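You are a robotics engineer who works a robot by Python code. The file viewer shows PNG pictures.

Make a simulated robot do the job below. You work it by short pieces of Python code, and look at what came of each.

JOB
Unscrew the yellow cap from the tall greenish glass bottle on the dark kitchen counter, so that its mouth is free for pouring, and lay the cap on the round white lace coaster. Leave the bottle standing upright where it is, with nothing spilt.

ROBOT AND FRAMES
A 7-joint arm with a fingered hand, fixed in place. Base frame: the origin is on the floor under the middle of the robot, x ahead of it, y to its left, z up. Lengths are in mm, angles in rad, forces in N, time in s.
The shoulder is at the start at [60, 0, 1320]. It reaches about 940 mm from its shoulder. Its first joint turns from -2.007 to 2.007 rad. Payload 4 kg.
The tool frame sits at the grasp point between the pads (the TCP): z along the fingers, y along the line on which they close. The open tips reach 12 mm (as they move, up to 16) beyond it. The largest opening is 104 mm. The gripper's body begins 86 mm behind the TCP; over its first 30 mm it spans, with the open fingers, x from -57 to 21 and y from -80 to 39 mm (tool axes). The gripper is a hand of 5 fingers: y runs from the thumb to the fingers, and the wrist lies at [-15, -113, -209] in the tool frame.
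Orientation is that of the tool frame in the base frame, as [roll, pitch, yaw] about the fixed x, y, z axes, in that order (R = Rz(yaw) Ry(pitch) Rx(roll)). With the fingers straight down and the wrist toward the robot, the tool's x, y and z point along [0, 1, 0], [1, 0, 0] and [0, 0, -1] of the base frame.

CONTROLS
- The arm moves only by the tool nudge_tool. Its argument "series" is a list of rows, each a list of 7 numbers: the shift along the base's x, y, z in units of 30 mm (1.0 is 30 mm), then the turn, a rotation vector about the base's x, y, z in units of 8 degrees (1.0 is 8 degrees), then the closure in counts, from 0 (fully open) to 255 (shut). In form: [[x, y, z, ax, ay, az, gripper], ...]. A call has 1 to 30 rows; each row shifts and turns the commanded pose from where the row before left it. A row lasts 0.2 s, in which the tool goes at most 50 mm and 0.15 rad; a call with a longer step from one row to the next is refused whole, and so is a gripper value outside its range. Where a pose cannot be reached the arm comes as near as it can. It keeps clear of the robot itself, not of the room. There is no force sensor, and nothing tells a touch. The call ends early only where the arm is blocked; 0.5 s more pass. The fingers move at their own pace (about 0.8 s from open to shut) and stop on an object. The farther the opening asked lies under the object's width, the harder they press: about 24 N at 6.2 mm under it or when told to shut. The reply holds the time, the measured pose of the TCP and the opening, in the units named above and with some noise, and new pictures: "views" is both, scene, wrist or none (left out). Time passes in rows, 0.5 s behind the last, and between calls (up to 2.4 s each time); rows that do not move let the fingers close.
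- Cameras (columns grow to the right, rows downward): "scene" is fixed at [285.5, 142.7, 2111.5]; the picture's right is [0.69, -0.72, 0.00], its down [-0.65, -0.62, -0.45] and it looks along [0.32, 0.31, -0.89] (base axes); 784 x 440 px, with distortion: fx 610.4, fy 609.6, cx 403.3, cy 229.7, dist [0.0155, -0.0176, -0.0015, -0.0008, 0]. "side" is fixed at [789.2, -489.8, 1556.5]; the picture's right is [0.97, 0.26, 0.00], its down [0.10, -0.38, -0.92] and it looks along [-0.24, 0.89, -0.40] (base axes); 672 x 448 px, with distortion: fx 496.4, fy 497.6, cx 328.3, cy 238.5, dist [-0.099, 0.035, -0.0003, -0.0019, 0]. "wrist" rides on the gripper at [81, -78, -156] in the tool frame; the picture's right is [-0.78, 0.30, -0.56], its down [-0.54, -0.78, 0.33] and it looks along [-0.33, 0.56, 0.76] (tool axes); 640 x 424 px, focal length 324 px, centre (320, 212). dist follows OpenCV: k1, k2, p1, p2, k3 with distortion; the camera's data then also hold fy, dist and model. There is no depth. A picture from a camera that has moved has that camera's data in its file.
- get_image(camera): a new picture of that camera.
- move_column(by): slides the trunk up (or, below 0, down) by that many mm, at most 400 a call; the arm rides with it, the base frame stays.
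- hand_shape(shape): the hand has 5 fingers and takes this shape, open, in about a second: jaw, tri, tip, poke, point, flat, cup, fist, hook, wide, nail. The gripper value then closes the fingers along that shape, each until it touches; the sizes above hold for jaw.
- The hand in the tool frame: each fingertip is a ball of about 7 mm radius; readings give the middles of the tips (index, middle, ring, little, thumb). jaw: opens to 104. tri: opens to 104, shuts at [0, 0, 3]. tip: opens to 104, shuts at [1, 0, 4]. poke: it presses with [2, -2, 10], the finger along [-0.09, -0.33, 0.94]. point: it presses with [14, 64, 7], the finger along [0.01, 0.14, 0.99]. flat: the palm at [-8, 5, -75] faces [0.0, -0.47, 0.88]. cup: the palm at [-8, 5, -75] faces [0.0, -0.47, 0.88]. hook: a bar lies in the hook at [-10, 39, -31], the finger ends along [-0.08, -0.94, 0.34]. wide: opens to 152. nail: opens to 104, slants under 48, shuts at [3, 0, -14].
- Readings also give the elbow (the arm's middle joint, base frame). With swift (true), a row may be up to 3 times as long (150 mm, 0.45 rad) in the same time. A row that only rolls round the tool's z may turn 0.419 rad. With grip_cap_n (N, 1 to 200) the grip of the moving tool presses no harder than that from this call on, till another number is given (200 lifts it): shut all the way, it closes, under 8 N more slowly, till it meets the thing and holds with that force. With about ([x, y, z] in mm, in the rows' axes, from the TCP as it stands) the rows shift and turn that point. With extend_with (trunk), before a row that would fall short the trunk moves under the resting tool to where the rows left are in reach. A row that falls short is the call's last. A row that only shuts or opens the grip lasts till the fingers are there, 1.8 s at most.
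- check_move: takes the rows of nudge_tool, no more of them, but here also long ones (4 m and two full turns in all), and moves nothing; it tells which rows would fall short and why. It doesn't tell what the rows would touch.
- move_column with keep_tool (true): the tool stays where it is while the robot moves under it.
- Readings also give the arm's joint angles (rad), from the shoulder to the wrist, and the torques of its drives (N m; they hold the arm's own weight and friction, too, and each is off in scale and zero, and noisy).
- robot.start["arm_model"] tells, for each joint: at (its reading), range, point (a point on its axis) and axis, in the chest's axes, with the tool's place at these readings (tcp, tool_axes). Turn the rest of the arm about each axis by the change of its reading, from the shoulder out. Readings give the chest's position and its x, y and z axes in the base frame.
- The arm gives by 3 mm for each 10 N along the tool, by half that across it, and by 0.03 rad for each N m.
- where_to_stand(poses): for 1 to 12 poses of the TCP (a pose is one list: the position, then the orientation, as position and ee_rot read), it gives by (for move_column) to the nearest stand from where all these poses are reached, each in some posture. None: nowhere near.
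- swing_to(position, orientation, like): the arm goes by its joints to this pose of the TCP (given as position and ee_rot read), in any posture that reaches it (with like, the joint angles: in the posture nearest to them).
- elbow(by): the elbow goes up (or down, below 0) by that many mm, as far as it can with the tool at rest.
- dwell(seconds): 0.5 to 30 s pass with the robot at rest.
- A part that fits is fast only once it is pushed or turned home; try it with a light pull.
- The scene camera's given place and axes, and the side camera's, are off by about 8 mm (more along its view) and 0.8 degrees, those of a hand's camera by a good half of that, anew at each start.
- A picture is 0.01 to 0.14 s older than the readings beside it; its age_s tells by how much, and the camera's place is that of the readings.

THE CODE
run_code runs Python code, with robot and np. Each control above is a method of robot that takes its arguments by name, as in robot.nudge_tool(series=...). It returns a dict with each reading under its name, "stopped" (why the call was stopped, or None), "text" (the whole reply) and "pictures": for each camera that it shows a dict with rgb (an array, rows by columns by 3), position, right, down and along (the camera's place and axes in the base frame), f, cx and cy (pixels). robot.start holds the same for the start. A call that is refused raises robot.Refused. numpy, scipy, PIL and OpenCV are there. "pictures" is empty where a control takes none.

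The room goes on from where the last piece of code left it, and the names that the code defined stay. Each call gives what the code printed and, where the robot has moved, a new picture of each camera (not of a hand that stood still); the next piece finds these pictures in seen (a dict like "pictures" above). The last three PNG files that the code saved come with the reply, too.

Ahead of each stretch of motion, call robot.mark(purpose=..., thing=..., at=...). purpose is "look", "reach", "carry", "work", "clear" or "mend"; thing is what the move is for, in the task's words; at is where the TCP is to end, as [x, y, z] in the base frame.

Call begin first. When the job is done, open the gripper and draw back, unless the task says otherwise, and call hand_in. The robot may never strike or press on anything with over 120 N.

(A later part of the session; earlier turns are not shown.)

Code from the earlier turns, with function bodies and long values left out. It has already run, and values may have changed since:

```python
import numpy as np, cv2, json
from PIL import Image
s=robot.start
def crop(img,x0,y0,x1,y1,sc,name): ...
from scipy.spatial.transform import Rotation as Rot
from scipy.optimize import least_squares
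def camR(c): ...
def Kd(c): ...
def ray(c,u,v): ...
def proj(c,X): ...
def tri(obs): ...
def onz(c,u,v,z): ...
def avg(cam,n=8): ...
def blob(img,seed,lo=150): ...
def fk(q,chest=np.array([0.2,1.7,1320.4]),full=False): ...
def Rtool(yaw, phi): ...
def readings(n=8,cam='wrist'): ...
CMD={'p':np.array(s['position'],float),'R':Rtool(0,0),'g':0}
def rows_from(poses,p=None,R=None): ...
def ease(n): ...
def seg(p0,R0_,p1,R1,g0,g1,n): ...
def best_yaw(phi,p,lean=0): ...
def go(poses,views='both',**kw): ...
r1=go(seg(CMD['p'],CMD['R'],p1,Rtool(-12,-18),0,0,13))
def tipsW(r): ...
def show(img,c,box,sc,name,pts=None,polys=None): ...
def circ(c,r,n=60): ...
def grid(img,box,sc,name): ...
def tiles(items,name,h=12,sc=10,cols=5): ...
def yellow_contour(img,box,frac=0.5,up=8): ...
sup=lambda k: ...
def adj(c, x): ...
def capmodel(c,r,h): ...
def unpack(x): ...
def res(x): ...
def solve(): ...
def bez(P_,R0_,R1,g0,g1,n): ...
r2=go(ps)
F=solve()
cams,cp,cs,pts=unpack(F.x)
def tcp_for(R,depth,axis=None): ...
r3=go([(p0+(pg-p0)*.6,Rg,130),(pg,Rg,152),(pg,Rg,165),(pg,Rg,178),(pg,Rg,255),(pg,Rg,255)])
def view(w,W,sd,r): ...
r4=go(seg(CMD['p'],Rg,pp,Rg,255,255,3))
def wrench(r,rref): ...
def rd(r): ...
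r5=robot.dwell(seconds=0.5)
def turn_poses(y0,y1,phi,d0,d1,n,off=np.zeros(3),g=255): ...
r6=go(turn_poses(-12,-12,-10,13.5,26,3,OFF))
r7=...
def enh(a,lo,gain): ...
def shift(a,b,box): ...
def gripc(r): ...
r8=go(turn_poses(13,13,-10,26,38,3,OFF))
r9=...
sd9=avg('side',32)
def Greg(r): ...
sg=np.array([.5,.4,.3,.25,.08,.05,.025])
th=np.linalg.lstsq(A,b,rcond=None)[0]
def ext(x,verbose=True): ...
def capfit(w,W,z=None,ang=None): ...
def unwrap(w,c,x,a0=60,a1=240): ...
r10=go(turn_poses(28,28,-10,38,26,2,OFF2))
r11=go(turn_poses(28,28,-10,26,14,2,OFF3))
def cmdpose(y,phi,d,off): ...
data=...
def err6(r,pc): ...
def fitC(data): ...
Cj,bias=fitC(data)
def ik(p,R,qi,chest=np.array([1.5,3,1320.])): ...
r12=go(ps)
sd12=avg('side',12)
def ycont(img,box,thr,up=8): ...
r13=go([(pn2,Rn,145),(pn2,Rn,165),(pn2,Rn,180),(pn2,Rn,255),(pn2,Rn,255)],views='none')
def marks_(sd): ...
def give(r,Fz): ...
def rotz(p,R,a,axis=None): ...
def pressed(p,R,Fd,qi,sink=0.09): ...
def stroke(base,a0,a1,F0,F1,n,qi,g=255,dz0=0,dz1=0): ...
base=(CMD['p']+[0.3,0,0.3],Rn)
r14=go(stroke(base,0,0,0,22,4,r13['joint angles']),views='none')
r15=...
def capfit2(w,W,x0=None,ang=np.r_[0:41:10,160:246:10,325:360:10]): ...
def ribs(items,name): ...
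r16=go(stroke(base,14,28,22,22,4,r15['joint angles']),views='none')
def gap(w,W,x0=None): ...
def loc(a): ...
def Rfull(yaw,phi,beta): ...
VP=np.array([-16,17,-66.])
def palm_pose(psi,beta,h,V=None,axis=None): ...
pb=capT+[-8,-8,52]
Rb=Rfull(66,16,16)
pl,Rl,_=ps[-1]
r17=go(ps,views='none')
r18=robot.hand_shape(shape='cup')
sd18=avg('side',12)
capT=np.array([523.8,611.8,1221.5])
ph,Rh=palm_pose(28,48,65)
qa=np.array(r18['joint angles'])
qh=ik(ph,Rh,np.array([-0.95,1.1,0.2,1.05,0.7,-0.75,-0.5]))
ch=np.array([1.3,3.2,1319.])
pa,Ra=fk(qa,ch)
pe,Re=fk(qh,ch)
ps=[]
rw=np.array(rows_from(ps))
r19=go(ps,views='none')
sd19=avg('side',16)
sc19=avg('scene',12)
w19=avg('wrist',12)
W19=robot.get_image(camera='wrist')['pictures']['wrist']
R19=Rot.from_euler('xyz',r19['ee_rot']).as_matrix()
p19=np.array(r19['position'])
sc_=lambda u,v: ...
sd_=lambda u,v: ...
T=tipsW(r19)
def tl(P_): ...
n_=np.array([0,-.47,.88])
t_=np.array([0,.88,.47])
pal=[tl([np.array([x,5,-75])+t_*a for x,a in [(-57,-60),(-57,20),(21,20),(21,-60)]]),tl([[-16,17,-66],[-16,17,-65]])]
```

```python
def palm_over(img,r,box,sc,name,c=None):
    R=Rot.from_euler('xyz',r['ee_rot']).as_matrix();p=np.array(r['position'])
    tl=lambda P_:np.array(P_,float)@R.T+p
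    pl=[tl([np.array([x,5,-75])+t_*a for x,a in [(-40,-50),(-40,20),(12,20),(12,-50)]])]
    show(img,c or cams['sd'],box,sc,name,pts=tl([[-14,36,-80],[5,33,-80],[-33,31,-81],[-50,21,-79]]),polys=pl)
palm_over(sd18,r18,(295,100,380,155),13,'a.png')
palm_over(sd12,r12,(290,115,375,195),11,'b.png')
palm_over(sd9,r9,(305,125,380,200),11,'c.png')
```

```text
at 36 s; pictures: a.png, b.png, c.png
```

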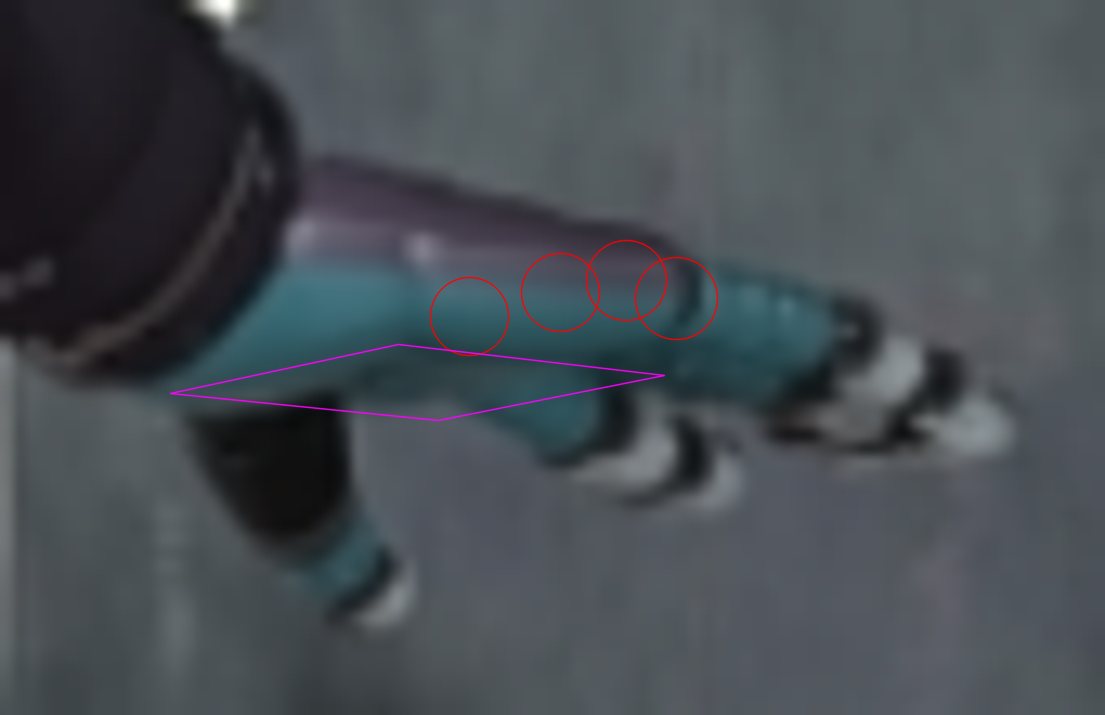

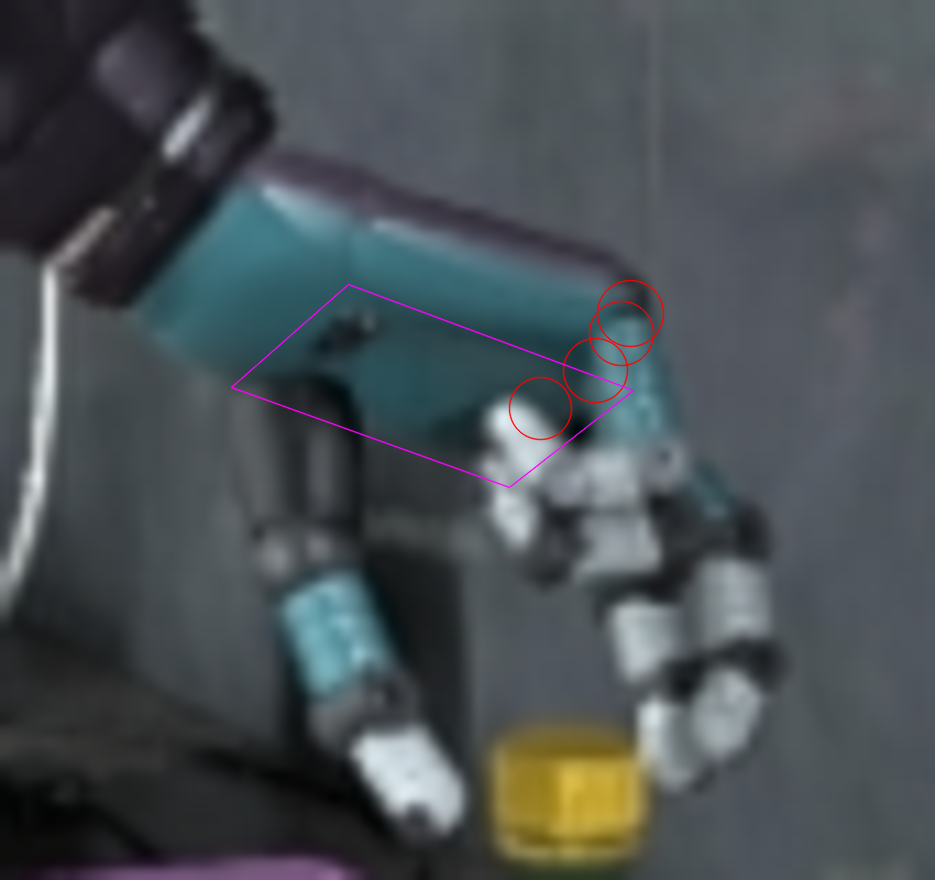

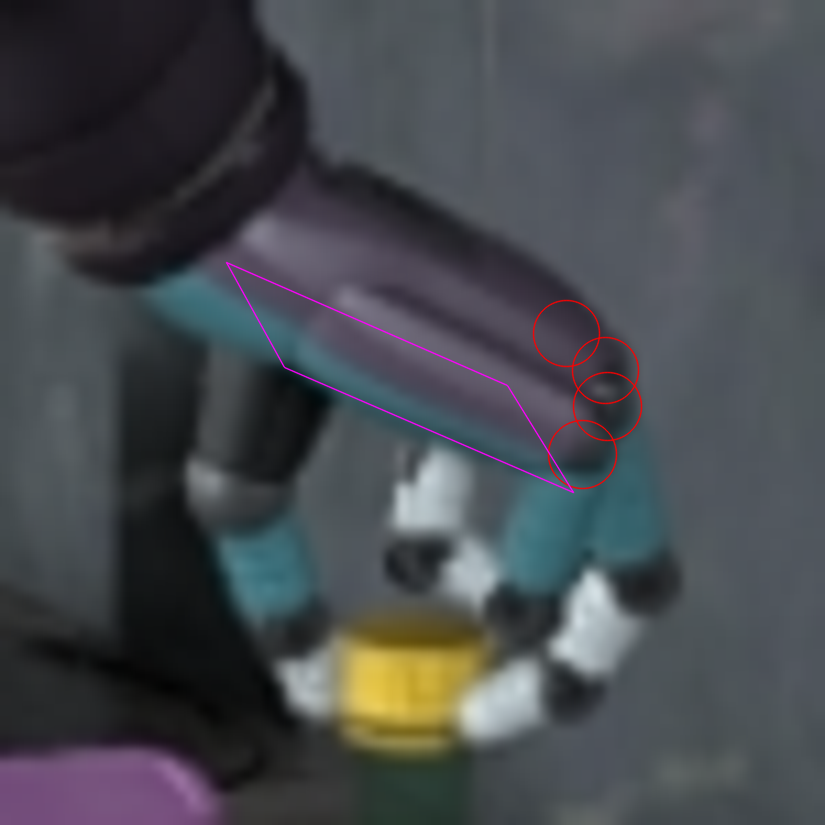

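```python
VP=np.array([-23.5,33.9,-57.2]);BETA=36
def pressed2(p,R,Fd,qi,C,sink=0.0):
    # command that leaves the tool at (p,R) while pressing Fd newtons straight down at the point C
    q=ik(p,R,qi);_,_,P_,A_=fk(q,full=True)
    Jc=np.array([np.r_[np.cross(a,(C-o)/1000),a] for a,o in zip(A_,P_)])
    J=np.array([np.r_[np.cross(a,(p-o)/1000),a] for a,o in zip(A_,P_)])
    d=J.T@(Cj*(Jc[:,2]*-Fd))
    return p+d[:3]*1000-[0,0,sink*Fd],Rot.from_rotvec(d[3:]).as_matrix()@R,q
PSI=22
pa_,Ra_=palm_pose(PSI,BETA,10);pt_,Rt_=palm_pose(PSI,BETA,0)
ps=bez([CMD['p'],pa_+[0,0,25],pa_],CMD['R'],Ra_,130,30,6)
pe_,Re_,_=pressed2(pt_,Rt_,15,np.array(r19['joint angles']),capT);print(pe_-pt_)
ps+=seg(pa_,Ra_,pe_,Re_,30,30,5)
print(robot.check_move(series=rows_from(ps))['text'])
robot.mark(purpose='reach',thing='yellow cap',at=[float(a) for a in pt_])
r20=go(ps,views='none')
def vinfo(r):
    R=Rot.from_euler('xyz',r['ee_rot']).as_matrix();p=np.array(r['position'])
    c=R.T@(capT-p);d=c-np.array([0,5,-75]);dn=R.T@[0,0,-1]
    print('  V-cap',(p+R@VP-capT).round(1),'cap x,t,n',round(c[0],1),round(d@t_,1),round(d@n_,1),'beta',round(np.degrees(np.arctan2(-dn[1],dn[2])),1),'roll',round(np.degrees(dn[0]),1))
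def ext2(x):
    Y,J,R=Greg(x);d=np.array(x['joint torques'])-Y@th[:5]-th[5:]
    _,_,P_,A_=fk(np.array(x['joint angles']),np.array(x['chest position']),True)
    J=np.array([np.r_[np.cross(a,(capT-o)/1000),a] for a,o in zip(A_,P_)])
    sg2=np.hypot(sg,0.06*np.abs(d))
    A=np.vstack([J/sg2[:,None],np.diag([1/4,1/4,1/100,1/.4,1/.4,1/.6])]);w=np.linalg.lstsq(A,np.r_[d/sg2,np.zeros(6)],rcond=None)[0]
    print('  ',d.round(2),'F,M on cap',w.round(2));return w
vinfo(r20);ext2(r20)
sd20=avg('side',16);marks_(sd20)
show(sd20,cams['sd'],(295,140,400,230),10,'a.png',pts=tipsW(r20),polys=[circ(capT,16.1)])
```

```text
[-0.47504904 -1.64399245 -8.3144517 ]
every row is in reach
fingertips at the last pose, as now bent (base frame): [[570.0, 673.0, 1207.0], [590.0, 653.0, 1208.0], [591.0, 624.0, 1207.0], [577.0, 591.0, 1208.0], [512.0, 688.0, 1200.0]]
stopped None t 38.8 pos [519.0, 633.8, 1148.9] err [-1.3 -0.5  1.9] roterr [-0.004   0.0046  0.0025] open 57.8
 q [-1.428, 1.244, -0.653, 1.072, 1.806, -0.41, -0.927] tau [1.1, -21.28, -2.0, -3.82, -0.23, -0.65, -0.14] chest [0.3, 2.8, 1322.0] elbow [104.3, 329.3, 1433.3]
 tips [[18.4, 96.1, -23.8], [-9.0, 105.9, -19.0], [-38.2, 97.9, -24.0], [-63.4, 74.1, -36.0], [52.7, 40.2, -35.1]]
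  V-cap [-1.1 -1.2 -6.1] cap x,t,n -22.9 36.0 -3.8 beta 35.3 roll 0.6
   [-0.07  2.27  0.98  1.42  0.4   0.47  0.13] F,M on cap [-0.19 -0.91 -3.26  0.09  0.13  0.1 ]
  foot [-0.28 -0.05] shoulder [-0.29  0.02]
at 39 s; pictures: scene, wrist, side, a.png
```

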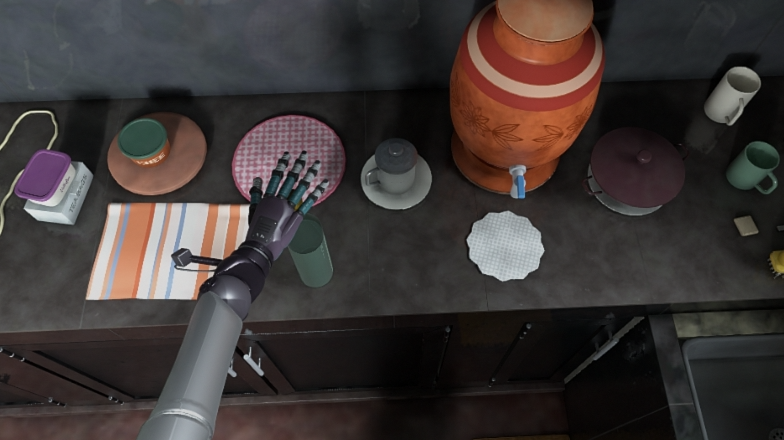

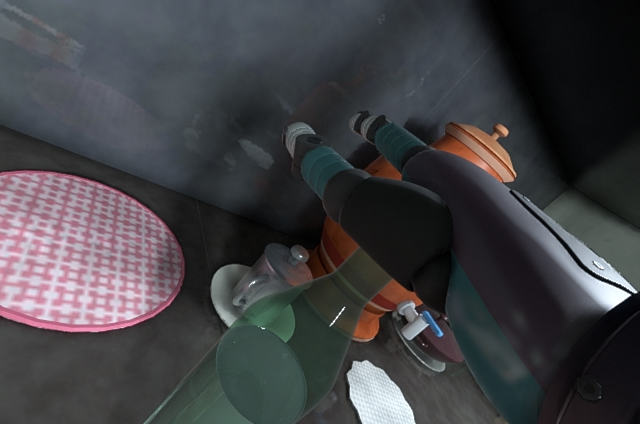

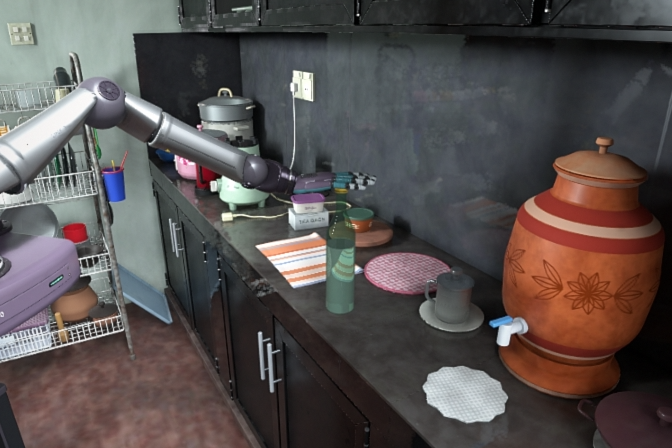

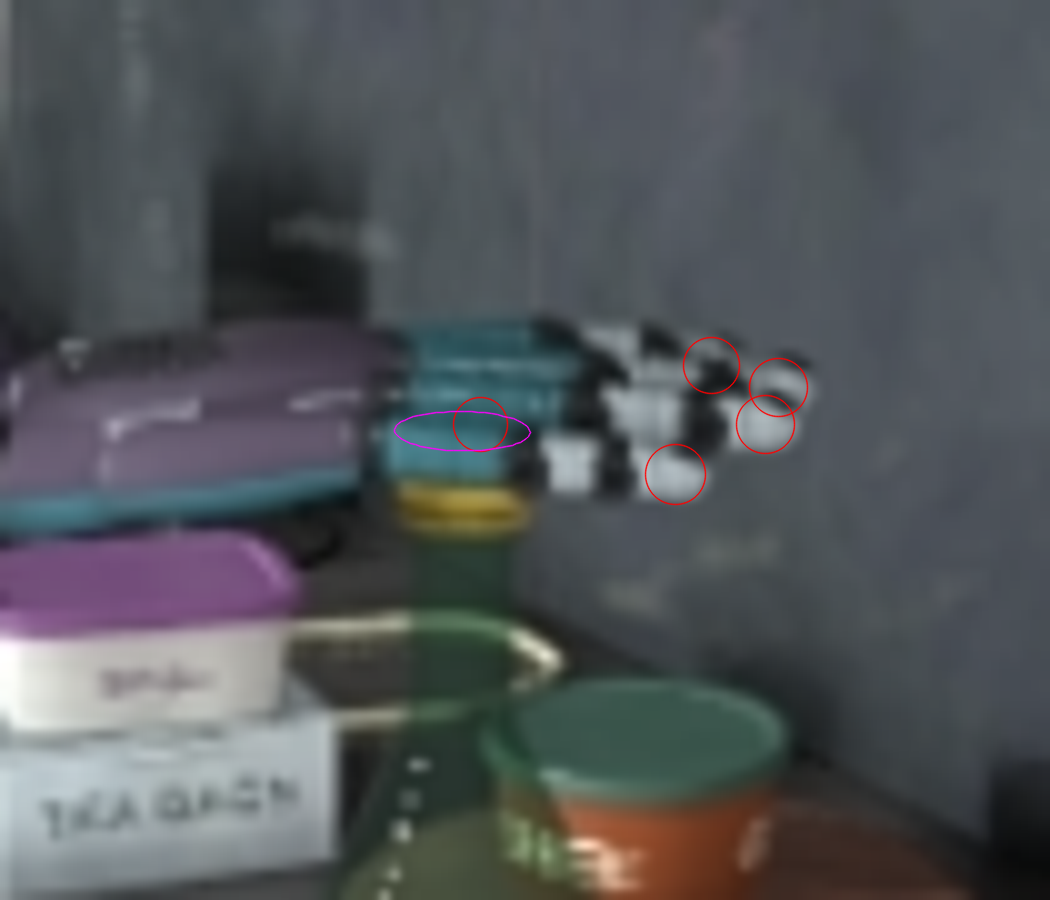

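```python
def Vtn(x,t,n): return np.array([x,5,-75.])+t*t_+n*n_
VP=Vtn(-23.5,27.5,-4.0);BETA=39.5
pt_,Rt_=palm_pose(PSI,BETA,0);pt_=pt_+[1.0,0.6,0]
pe_,Re_,_=pressed2(pt_,Rt_,12,np.array(r20['joint angles']),capT)
p0=CMD['p'];print(pe_-p0)
ps=bez([p0,p0+[0,0,16],pt_+[0,0,14],pt_+[0,0,4]],CMD['R'],Rt_,30,30,5)+seg(pt_+[0,0,4],Rt_,pe_,Re_,30,30,3)
robot.mark(purpose='reach',thing='yellow cap',at=[float(a) for a in pt_])
r21=go(ps,views='none');vinfo(r21);ext2(r21)
sd21=avg('side',16);marks_(sd21)
show(sd21,cams['sd'],(295,140,400,230),10,'a.png',pts=tipsW(r21),polys=[circ(capT,16.1)])
```

```text
[11.65054638  5.1357517  -3.23637452]
stopped None t 41.1 pos [530.3, 637.7, 1150.3] err [-1.6 -1.7  6.6] roterr [-0.0046 -0.0008 -0.0004] open 50.6
 q [-1.435, 1.295, -0.71, 1.037, 1.759, -0.422, -0.834] tau [1.42, -17.69, 0.09, -1.49, 0.37, -0.1, -0.16] chest [-0.2, 2.8, 1319.6] elbow [102.7, 334.6, 1415.9]
 tips [[17.9, 91.2, -20.1], [-8.5, 102.6, -16.0], [-36.8, 96.8, -23.6], [-62.7, 71.6, -33.6], [49.1, 43.8, -36.3]]
  V-cap [-0.9 -1.6 -0.4] cap x,t,n -22.4 28.9 -4.1 beta 39.1 roll 0.6
   [0.25 6.07 3.37 3.46 0.99 1.12 0.12] F,M on cap [-0.73 -0.77 -8.84 -0.16  0.31 -0.41]
  foot [-0.25 -0.07] shoulder [-0.34 -0.03]
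at 41 s; pictures: scene, wrist, side, a.png
```

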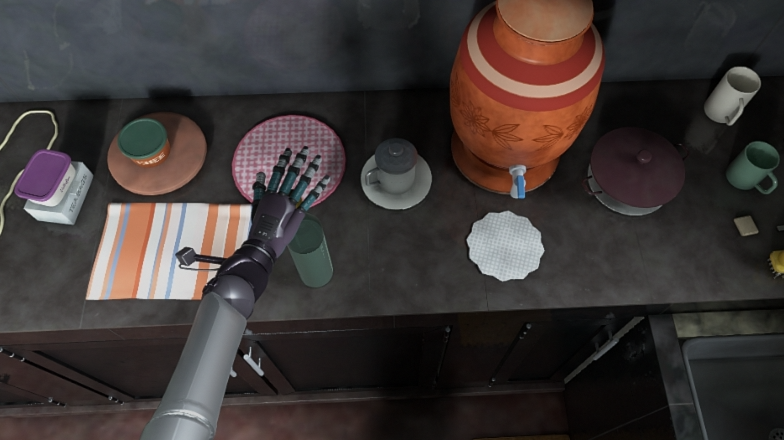

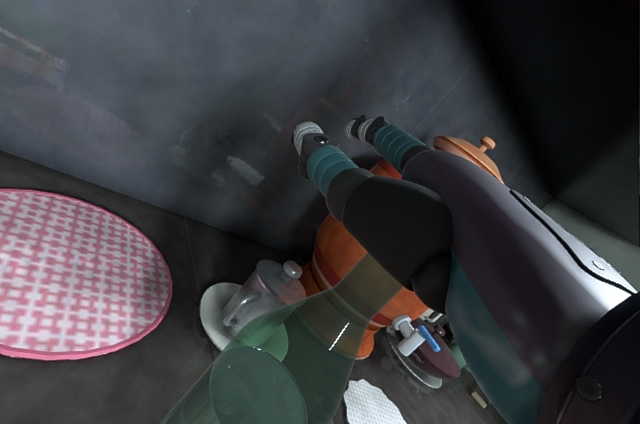

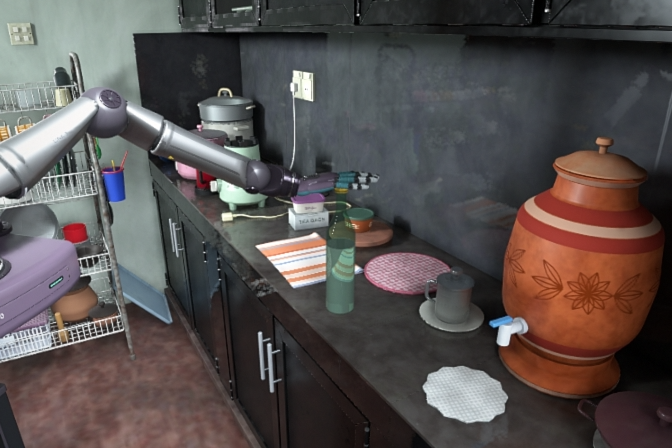

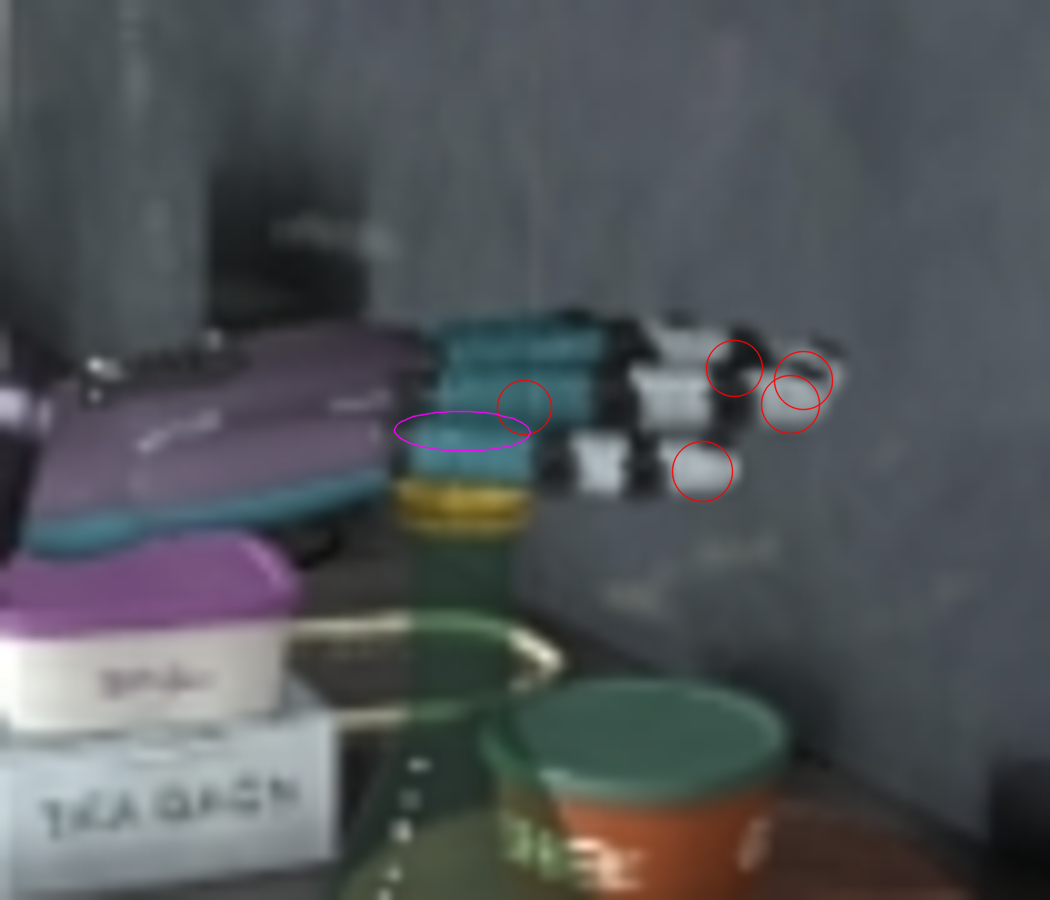

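```python
def Jat(x,C):
    _,_,P_,A_=fk(np.array(x['joint angles']),np.array(x['chest position']),True)
    return np.array([np.r_[np.cross(a,(C-o)/1000),a] for a,o in zip(A_,P_)])
print(Jat(r21,capT).round(3))
free=[s,r1,r2,r3,r12,r13,r17,r18,r19,r11]
loaded=[r4,r5,r6,r7,r8,r9,r10,r14,r15,r16]
def gc3(x):
    return tipsW(x)[[0,1,4]].T@np.array([.25,.25,.5])
def rr(z):
    g=z[:5];b=z[5:12];sc=z[12:19];Wv=z[19:].reshape(-1,6);o=[]
    for x in free: o+=list((sc*(Greg(x)[0]@g)+b-x['joint torques'])/sg/1.4)
    for x,w in zip(loaded,Wv):
        o+=list((sc*(GG[id(x)]@g+JJ[id(x)]@w)+b-x['joint torques'])/sg/1.4);o+=list(w/[2.5,2.5,100,.12,.12,.3])
    o+=list((sc-1)/.08)+list(b/sg/4)
    return np.array(o)
GG={id(x):Greg(x)[0] for x in free+loaded};JJ={id(x):Jat(x,np.r_[capT[:2],1213]) for x in loaded}
def rr(z):
    g=z[:5];b=z[5:12];sc=z[12:19];Wv=z[19:].reshape(-1,6);o=[]
    for x in free: o+=list((sc*(GG[id(x)]@g)+b-x['joint torques'])/sg/1.4)
    for x,w in zip(loaded,Wv):
        o+=list((sc*(GG[id(x)]@g+JJ[id(x)]@w)+b-x['joint torques'])/sg/1.4);o+=list(w/[2.5,2.5,100,.12,.12,.3])
    o+=list((sc-1)/.08)+list(b/sg/4)
    return np.array(o)
f=least_squares(rr,np.r_[th,np.ones(7),np.zeros(60)]);print('cost',f.cost,len(f.fun)-len(f.x))
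gP,bP,sP=f.x[:5],f.x[5:12],f.x[12:19];print(gP.round(2),bP.round(2),sP.round(3));print(f.x[19:].reshape(-1,6).round(2))
print((f.fun[:70].reshape(-1,7)*sg*1.4).round(2))
def tauext(x): return (np.array(x['joint torques'])-bP)/sP-Greg(x)[0]@gP
def ext2(x,C=None):
    d=tauext(x);J=Jat(x,capT if C is None else C);sg2=np.hypot(sg*1.4,0.025*np.abs(d))
    A=np.vstack([J/sg2[:,None],np.diag([1/4,1/4,1/100,1/.4,1/.4,1/.6])]);w=np.linalg.lstsq(A,np.r_[d/sg2,np.zeros(6)],rcond=None)[0]
    print('  ',d.round(2),'F,M on cap',w.round(2),'+-',np.sqrt(np.diag(np.linalg.inv(A.T@A))).round(2));return w
ext2(r20);ext2(r21)
```

```text
[[ 0.611 -0.464 -0.001 -0.     0.002 -1.   ]
 [-0.014 -0.097 -0.669 -0.991  0.135  0.001]
 [-0.261  0.14  -0.362  0.13   0.953  0.274]
 [ 0.12  -0.403 -0.319 -0.728  0.28  -0.626]
 [ 0.022 -0.079 -0.065  0.646  0.586 -0.489]
 [-0.068  0.135 -0.14  -0.09   0.695  0.714]
 [ 0.009 -0.025 -0.004  0.9    0.364 -0.24 ]]
cost 49.38992969372777 135
[ 2.17  2.66 -0.    0.91  1.26] [ 1.05 -0.93  2.2   0.74  0.08 -0.11 -0.21] [0.972 1.031 1.045 1.047 1.035 0.937 0.998]
[[  1.48   0.66  -8.17  -0.01  -0.03  -0.04]
 [  0.92   0.49  -8.31   0.     0.02  -0.01]
 [  1.45   1.31 -22.12   0.    -0.03  -0.03]
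 [ -2.2    1.44 -19.95   0.03   0.02   0.17]
 [ -1.69   2.43 -30.69   0.01  -0.04  -0.04]
 [ -3.22   1.26 -27.88   0.01   0.03   0.2 ]
 [ -2.57  -0.74 -14.46  -0.01   0.03   0.05]
 [ -0.55  -2.19 -17.88  -0.06   0.    -0.01]
 [  0.81   0.98 -19.77  -0.02  -0.     0.17]
 [ -1.77   0.52 -19.32   0.01  -0.01   0.31]]
[[-0.07 -0.2   0.11  0.45  0.02  0.09  0.04]
 [ 0.37  0.32  0.19 -0.13 -0.   -0.05 -0.02]
 [-0.05  0.07  0.16 -0.14  0.03  0.13 -0.02]
 [-0.93  0.43  0.35 -0.41  0.17  0.06 -0.  ]
 [ 0.32  0.03 -0.45  0.27 -0.08 -0.01 -0.03]
 [-0.32 -0.28 -0.2   0.28 -0.07 -0.18 -0.01]
 [-0.26 -0.27 -0.56  0.12 -0.07 -0.03  0.05]
 [-0.17  0.73 -0.34 -0.58 -0.04  0.11 -0.05]
 [ 0.57 -0.28 -0.15  0.3   0.05  0.08  0.02]
 [ 0.32  0.19  0.45 -0.56  0.07 -0.19  0.02]]
   [0.07 1.74 0.92 1.26 0.16 0.3  0.07] F,M on cap [-0.46 -1.22 -2.69  0.12 -0.07  0.19] +- [1.45 1.65 0.92 0.14 0.23 0.32]
   [0.4  5.41 3.23 3.18 0.73 1.01 0.05] F,M on cap [-0.71 -1.1  -8.11 -0.1   0.14 -0.17] +- [1.49 1.69 0.93 0.13 0.23 0.33]
at 41 s; pictures: none, as the robot has not moved
```

```python
data2=list(data)
for x,a,qi in [(r14,0,r13),(r15,14,r14),(r16,28,r15)]:
    data2.append((x,stroke(base,a,a,22,22,1,qi['joint angles'])[-1][:2]))
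data2.append((r21,(CMD['p'],CMD['R'])))
def fitC2(data):
    A=[];b=[]
    for x,pc in data:
        J=Greg(x)[1];w=ext2q(x);d=Jat(x,capT)@w
        A.append(-J.T*d[None]*wt2[:,None]);b.append(err6(x,pc)*wt2)
    A=np.vstack(A);b=np.concatenate(b);c0=np.array([1,1,1,1,3,3,4])*1e-3
    A2=np.vstack([A,np.diag(1/(0.6*c0))]);b2=np.r_[b,c0/(0.6*c0)]
    c=np.linalg.lstsq(A2,b2,rcond=None)[0];print('c',(c*1e3).round(2));print(((A@c-b).reshape(-1,6)/wt2*1e3).round(1));return c
def ext2q(x):
    d=tauext(x);J=Jat(x,capT);sg2=np.hypot(sg*1.4,0.025*np.abs(d))
    A=np.vstack([J/sg2[:,None],np.diag([1/4,1/4,1/100,1/.2,1/.2,1/.4])]);return np.linalg.lstsq(A,np.r_[d/sg2,np.zeros(6)],rcond=None)[0]
wt2=1/np.array([.0012,.0012,.0012,.003,.003,.003])
Cj=fitC2(data2)
pbase=(np.array(r21['position'])+[0.8,1.0,0],Rt_)
def pstroke(a0,a1,F0,F1,n,qi,g=30,sink=0.04,b=None):
    out=[];q=np.array(qi);b=pbase if b is None else b
    for t in ease(n):
        Fd=F0+(F1-F0)*t
        p,R=rotz(*b,a0+(a1-a0)*t);p,R,q=pressed2(p-[0,0,sink*(Fd-8)],R,Fd,q,capT);out.append((p,R,g))
    return out
print((pstroke(0,0,8,8,1,r21['joint angles'])[-1][0]-CMD['p']).round(1))
ps=pstroke(0,0,8,30,4,r21['joint angles']);print((ps[-1][0]-CMD['p']).round(1))
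robot.mark(purpose='work',thing='yellow cap',at=[float(a) for a in pbase[0]])
r22=go(ps,views='none');vinfo(r22);ext2(r22);data2.append((r22,ps[-1][:2]))
sd22=avg('side',16);marks_(sd22)
show(sd22,cams['sd'],(295,140,400,230),10,'a.png',pts=tipsW(r22),polys=[circ(capT,16.1)])
```

```text
c [ 1.76  1.59  0.62 -0.79  0.71  0.39  2.98]
[[-0.8  1.5 -0.6  6.7 -3.6 -2.7]
 [-0.4  1.1 -0.3  6.2 -1.8 -2.7]
 [ 1.5  1.8 -0.2  7.7 -1.3 -5.4]
 [ 1.3  0.5 -0.7  2.8  2.4  0.7]
 [ 0.6  0.  -1.8  0.8  2.2  0.5]
 [-0.7  0.7 -0.9 -6.  -0.8  1.1]
 [-2.4  0.5 -0.3 -7.5  0.4  2.2]
 [ 0.2  0.6 -2.7  0.3  3.   2.2]
 [-0.5  1.  -0.   5.2 -3.4 -1.7]
 [ 1.4 -0.1 -0.8 -2.6 -0.   3.8]
 [ 2.3  1.   1.4  4.1 -1.4  7.3]
 [ 1.5 -1.2  0.7  3.  -2.4  8.5]
 [ 2.5  1.9 -0.3 11.1 -2.1 -1.3]]
[-1.9 -0.9  0.5]
[ -4.9  -1.6 -16.9]
stopped None t 42.5 pos [523.9, 636.2, 1147.7] err [-3.1 -1.6 20.9] roterr [-0.0144  0.0011  0.0002] open 45.3
 q [-1.422, 1.285, -0.668, 1.028, 1.778, -0.435, -0.906] tau [-0.35, -0.83, 9.45, 5.98, 1.83, 3.21, -0.13] chest [-2.6, 0.1, 1319.3] elbow [109.5, 334.3, 1416.3]
 tips [[16.5, 87.8, -16.2], [-9.4, 96.8, -9.5], [-36.8, 96.8, -23.6], [-63.2, 74.6, -36.0], [53.1, 40.6, -34.6]]
  V-cap [-6.5 -1.4 -2.3] cap x,t,n -24.8 34.2 -5.1 beta 38.0 roll 1.8
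   [-1.42 21.86 11.94 10.52  2.17  4.49  0.08] F,M on cap [ -2.08   0.05 -32.22  -0.05  -0.1    0.05] +- [1.56 1.86 1.1  0.14 0.26 0.36]
  foot [-0.33 -0.22] shoulder [-1.17 -0.14]
at 43 s; pictures: scene, wrist, side, a.png
```

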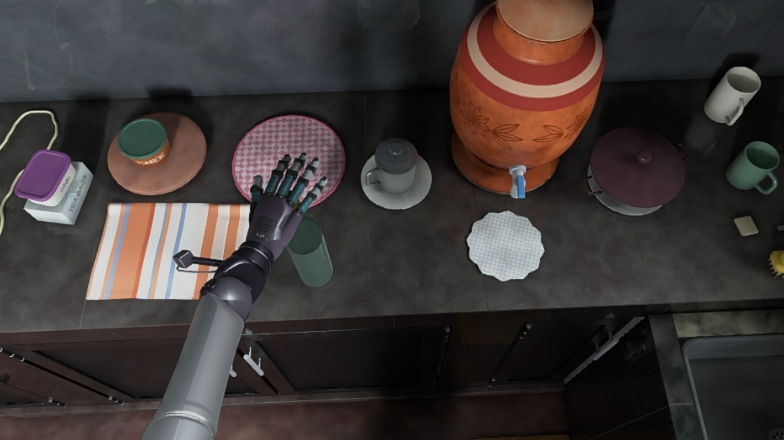

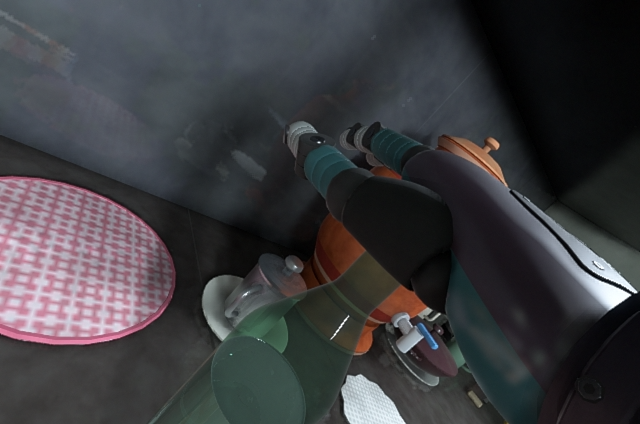

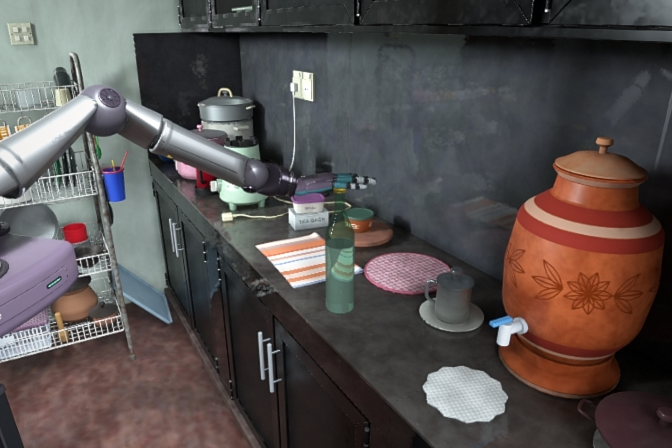

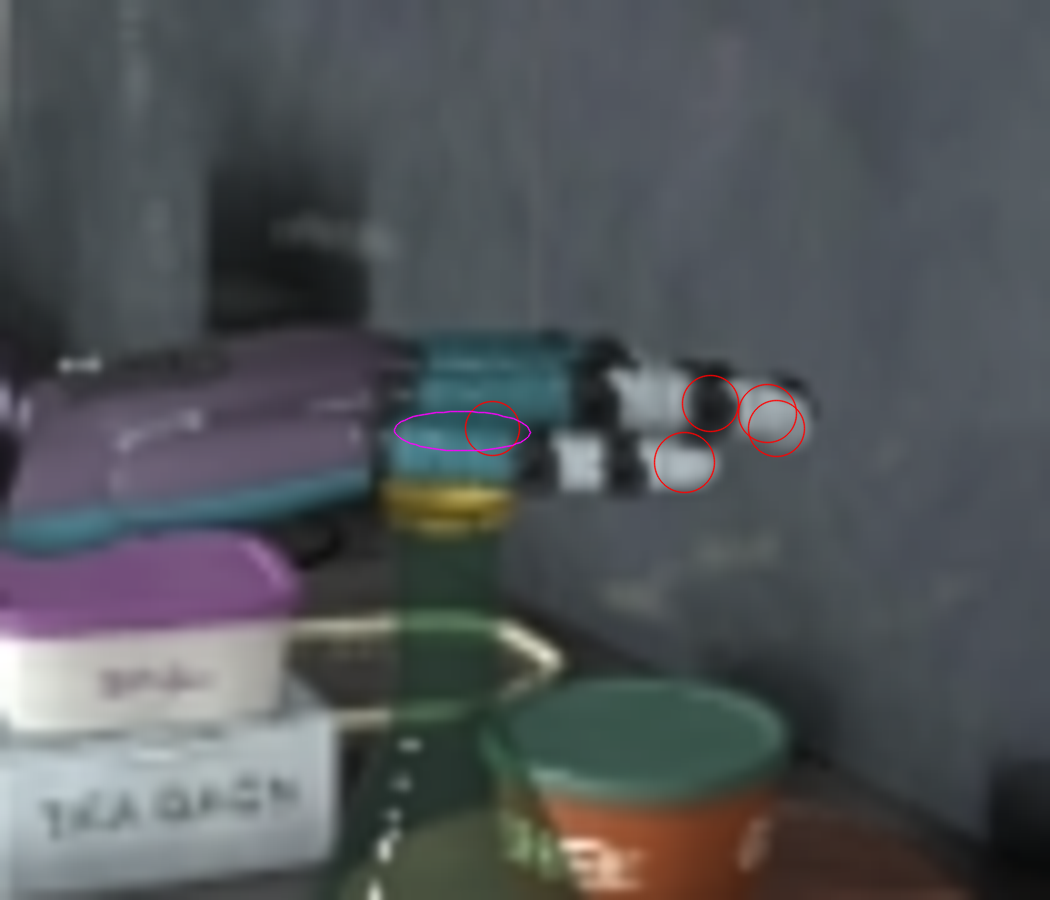

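```python
for x,pc in data2: print(round(ext2q(x)[2],1),x['chest position'],x['chest axes'][2],(err6(x,pc)*1000).round(1))
def Jfull(q,chest,C,z0):
    _,_,P_,A_=fk(np.array(q),np.array(chest),True)
    P_=list(P_)+[np.array([0,0,z0])]*2;A_=list(A_)+[np.array([1.,0,0]),np.array([0,1.,0])]
    return np.array([np.r_[np.cross(a,(C-o)/1000),a] for a,o in zip(A_,P_)])
def fitC3(data):
    Wv=[ext2q(x) for x,pc in data]
    def f(z):
        c=np.exp(z[:8])*1e-3;c=np.r_[c,c[7]];o=[]
        for (x,pc),w,dw in zip(data,Wv,z[9:].reshape(-1,2)):
            w=w+np.r_[dw,0,0,0,0]
            Jc=Jfull(x['joint angles'],x['chest position'],capT,z[8]*1000);J=Jfull(x['joint angles'],x['chest position'],np.array(x['position']),z[8]*1000)
            o+=list((-J.T@(c*(Jc@w))-err6(x,pc))*wt2)+list(dw/1.2)
        o+=list((z[:8]-np.log([1,1,1,1,2,2,3,.2]))/.8)+[(z[8]-.4)/.4]
        return np.array(o)
    s_=least_squares(f,np.r_[np.log([1,1,1,1,2,2,3,.2]),.4,np.zeros(2*len(data))])
    c=np.exp(s_.x[:8])*1e-3;print('c',(c*1e3).round(2),'z0',s_.x[8],'cost',s_.cost)
    print((s_.fun[:8*len(data)].reshape(-1,8)/np.r_[wt2/1e3,1/1.2,1/1.2]).round(1));return np.r_[c,c[7]],s_.x[8]*1000
C9,Z0=fitC3(data2)
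```

```text
-8.2 [0.9, 2.9, 1320.3] [0.0005, 0.0021, 1.0] [ 0.5 -0.8  6.9 -0.6 -0.5  3.5]
-8.3 [1.5, 2.4, 1319.5] [0.0005, 0.002, 1.0] [ 0.3 -0.6  6.8 -0.1 -2.6  3.2]
-22.1 [-0.1, 2.3, 1319.8] [-0.0004, 0.0009, 1.0] [ -0.7  -1.   17.4   8.5 -10.4   5.1]
-19.9 [0.5, 0.8, 1318.4] [0.0002, 0.0006, 1.0] [  1.6  -1.9  16.1  10.9 -14.2  -4.6]
-30.7 [-1.0, -0.8, 1320.3] [-0.0006, -0.0003, 1.0] [  2.7  -1.1  25.6  20.5 -20.1  -4.1]
-27.8 [-0.5, -0.6, 1319.0] [0.0, -0.0001, 1.0] [  3.6  -1.8  22.4  24.2 -16.8  -4.3]
-14.4 [0.4, 1.2, 1319.5] [0.0007, 0.0012, 1.0] [ 3.6 -1.  11.4 16.9 -9.5 -3.5]
-0.1 [1.8, 3.0, 1319.6] [0.0014, 0.0025, 1.0] [-0.4 -0.5  2.8 -0.2 -3.  -1.9]
-0.2 [1.8, 3.9, 1320.1] [0.0012, 0.0029, 1.0] [-0.4 -0.3  0.1 -4.9  3.6  3.1]
-17.8 [0.2, 3.1, 1319.4] [-0.0001, 0.0016, 1.0] [-1.3  1.  14.9 14.9 -9.9 -1.7]
-19.8 [-0.5, 0.2, 1319.2] [-0.0003, 0.001, 1.0] [ -1.6  -0.5  13.9   9.2 -10.3  -5.9]
-19.3 [0.3, 2.0, 1319.8] [0.0002, 0.0008, 1.0] [  0.2   0.5  14.    8.5 -10.6  -8.7]
-8.3 [-0.2, 2.8, 1319.6] [0.0003, 0.0023, 1.0] [-1.6 -1.7  6.6 -4.6 -0.8 -0.4]
-32.1 [-2.6, 0.1, 1319.3] [-0.0011, 0.0001, 1.0] [ -3.1  -1.6  20.9 -14.4   1.1   0.2]
c [1.38 0.88 0.2  0.22 2.66 0.51 3.5  0.2 ] z0 0.35928395150867665 cost 155.2959444976886
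[[ -0.9   0.3  -1.    6.5  -5.1  -3.2  -0.3   0.4]
 [ -0.7   0.2  -0.8   6.   -3.4  -2.9  -0.1   0.3]
 [ -0.2   0.2  -1.6   7.4  -5.1  -4.3   0.5  -0.1]
 [  0.5  -0.3  -1.9   4.    0.4   1.5   0.2  -0. ]
 [ -0.6  -1.5  -3.6   2.6  -0.8   1.2   0.1  -0.3]
 [ -0.8  -0.8  -2.7  -2.9  -1.8  -0.7  -0.   -0.2]
 [ -1.4  -0.5  -1.3  -5.9  -0.4   0.2  -0.7   0.2]
 [  0.6   0.5  -2.8   0.3   3.    1.8  -0.1   0.3]
 [ -0.3   0.7   0.    5.1  -3.5  -2.3  -0.1   0.3]
 [  0.7  -0.7  -2.   -3.3  -4.2   4.8   0.5  -0.2]
 [  1.4  -0.3   0.5   4.2  -4.8   7.7   0.4   0.1]
 [  1.   -1.7  -0.3   4.5  -4.4   8.7   0.6  -0.3]
 [  1.3   2.1  -1.5   9.7  -2.8   1.2  -0.    0.4]
 [  2.5   2.2  -1.   34.8 -15.2   1.4   0.6  -0.9]]
at 43 s; pictures: none, as the robot has not moved
```

```python
VP=Vtn(-22.6,29.5,-5.3);BETA=39
EPN=np.array([-0.10,-0.02,0.60,-0.41,0.08,0.03])   # pose error per newton (mm, mrad)
E0=err6(r22,(CMD['p'],CMD['R']))*1000+[-1,0,0,0,0,0];F0_=32.
def pcmd(psi,Fd,E=None,g=30):
    e=(E0 if E is None else E)+EPN*(Fd-F0_)
    p,R=palm_pose(psi,BETA,-0.04*(Fd-32))
    return p-e[:3],Rot.from_rotvec(-e[3:]/1000).as_matrix()@R,g
p1_,R1_,_=pcmd(PSI,32);print((p1_-CMD['p']).round(1),Rot.from_matrix(R1_@CMD['R'].T).as_rotvec().round(3))
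ps=seg(CMD['p'],CMD['R'],p1_,R1_,30,230,4)+[(p1_,R1_,230)]
r23=go(ps,views='none');vinfo(r23);ext2(r23)
sd23=avg('side',16);marks_(sd23)
show(sd23,cams['sd'],(295,140,400,230),10,'a.png',pts=tipsW(r23),polys=[circ(capT,16.1)])
```

```text
[6.7 2.3 1.6] [ 0.035 -0.004 -0.007]
stopped None t 44.2 pos [530.6, 638.4, 1150.6] err [-3.1 -1.8 22.1] roterr [-0.018  -0.0089  0.0014] open 13.6
 q [-1.424, 1.306, -0.696, 1.016, 1.754, -0.435, -0.834] tau [-0.96, -1.16, 9.14, 5.39, 1.79, 3.51, 0.06] chest [-2.7, 0.3, 1319.2] elbow [111.5, 334.1, 1411.8]
 tips [[14.4, 59.1, -1.0], [-8.9, 69.4, 4.8], [-34.5, 77.8, -6.9], [-60.8, 61.8, -24.5], [44.6, 47.5, -37.7]]
  V-cap [0.3 0.1 1.3] cap x,t,n -22.6 28.8 -4.0 beta 39.5 roll 0.4
   [-2.05 21.6  11.78  9.81  2.11  4.87  0.27] F,M on cap [ -2.09   0.31 -32.03   0.2    0.03   0.24] +- [1.58 1.85 1.1  0.13 0.26 0.36]
  foot [-0.22 -0.07] shoulder [-0.26  0.04]
at 44 s; pictures: scene, wrist, side, a.png
```

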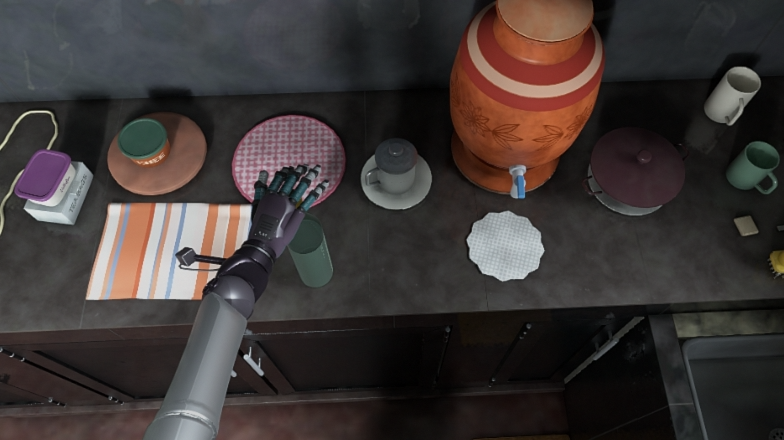

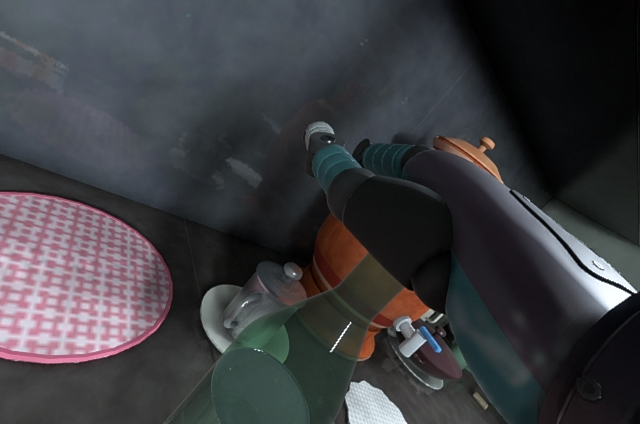

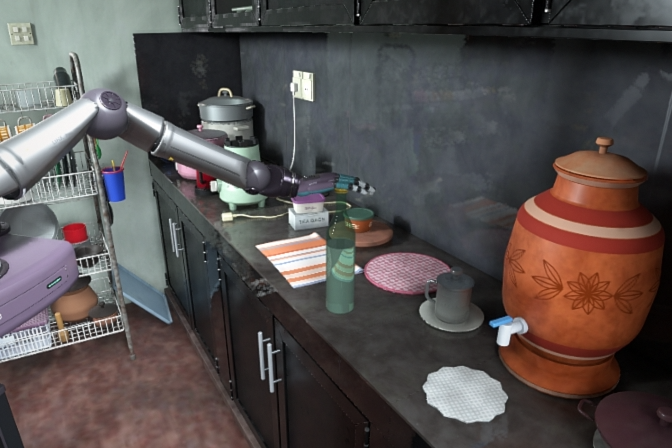

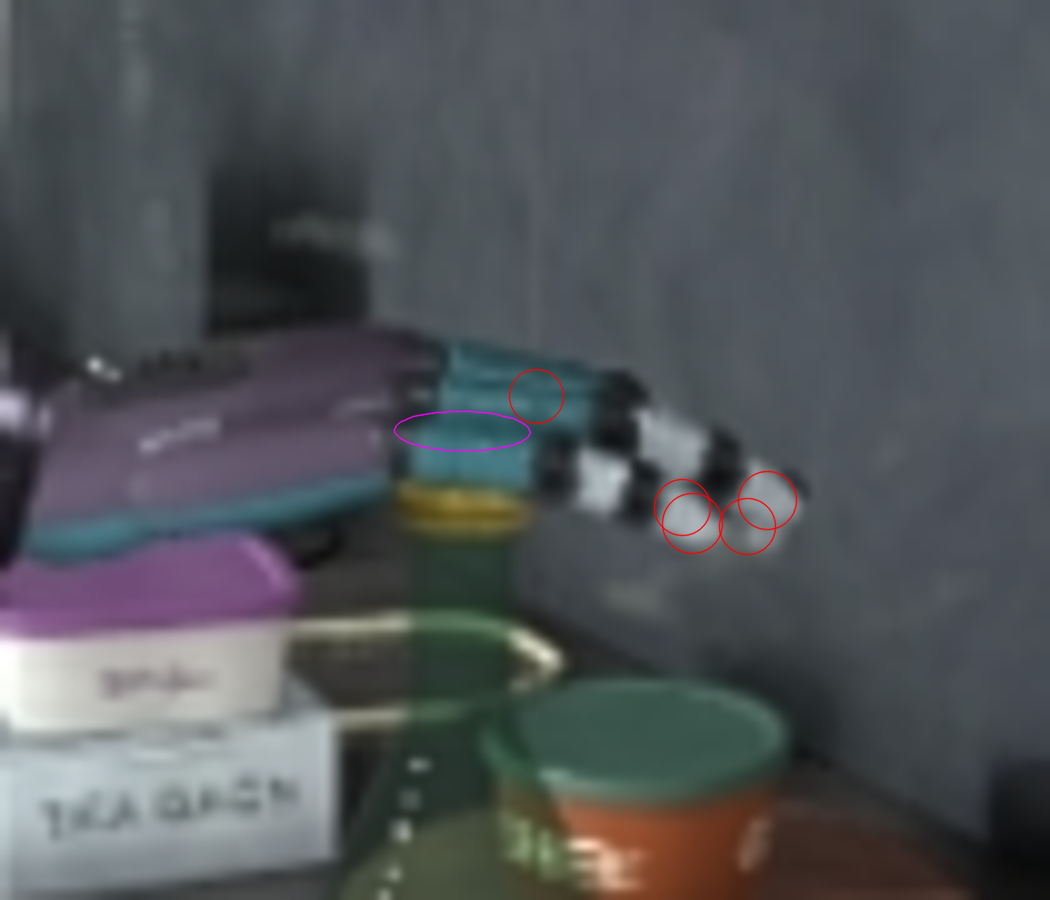

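```python
VP=Vtn(-22.6,29.0,-4.0)
E0=err6(r23,(CMD['p'],CMD['R']))*1000;F0_=32.
EPN=np.array([-0.08,-0.03,0.62,-0.45,-0.1,0.03])
p1_,R1_,_=pcmd(PSI,55);print((p1_-CMD['p']).round(1),Rot.from_matrix(R1_@CMD['R'].T).as_rotvec().round(3))
ps=seg(CMD['p'],CMD['R'],p1_,R1_,230,230,4)
r24=go(ps,views='none');vinfo(r24);ext2(r24)
sd24=avg('side',16);marks_(sd24)
show(sd24,cams['sd'],(295,140,400,230),10,'a.png',pts=tipsW(r24),polys=[circ(capT,16.1)])
```

```text
[  1.1   0.9 -15.1] [ 0.014  0.012 -0.002]
stopped None t 45.3 pos [530.7, 638.9, 1150.2] err [-4.1 -2.2 36.8] roterr [-0.0236 -0.0254  0.0031] open 13.6
 q [-1.421, 1.321, -0.705, 0.998, 1.761, -0.431, -0.827] tau [1.06, 12.84, 16.72, 12.48, 3.4, 6.32, 0.15] chest [-4.0, -2.2, 1319.9] elbow [111.2, 335.0, 1407.5]
 tips [[14.4, 59.1, -1.0], [-9.1, 71.3, 4.4], [-34.9, 79.1, -8.0], [-60.8, 61.8, -24.5], [44.6, 47.5, -37.7]]
  V-cap [-0.1 -0.1 -0.7] cap x,t,n -22.6 29.1 -4.6 beta 39.9 roll 0.1
   [ 0.03 35.29 19.05 16.54  3.66  7.87  0.36] F,M on cap [  0.92   1.   -52.85   0.04   0.26   0.18] +- [1.68 2.05 1.29 0.14 0.29 0.4 ]
  foot [-0.27 -0.01] shoulder [-0.31  0.01]
at 45 s; pictures: scene, wrist, side, a.png
```

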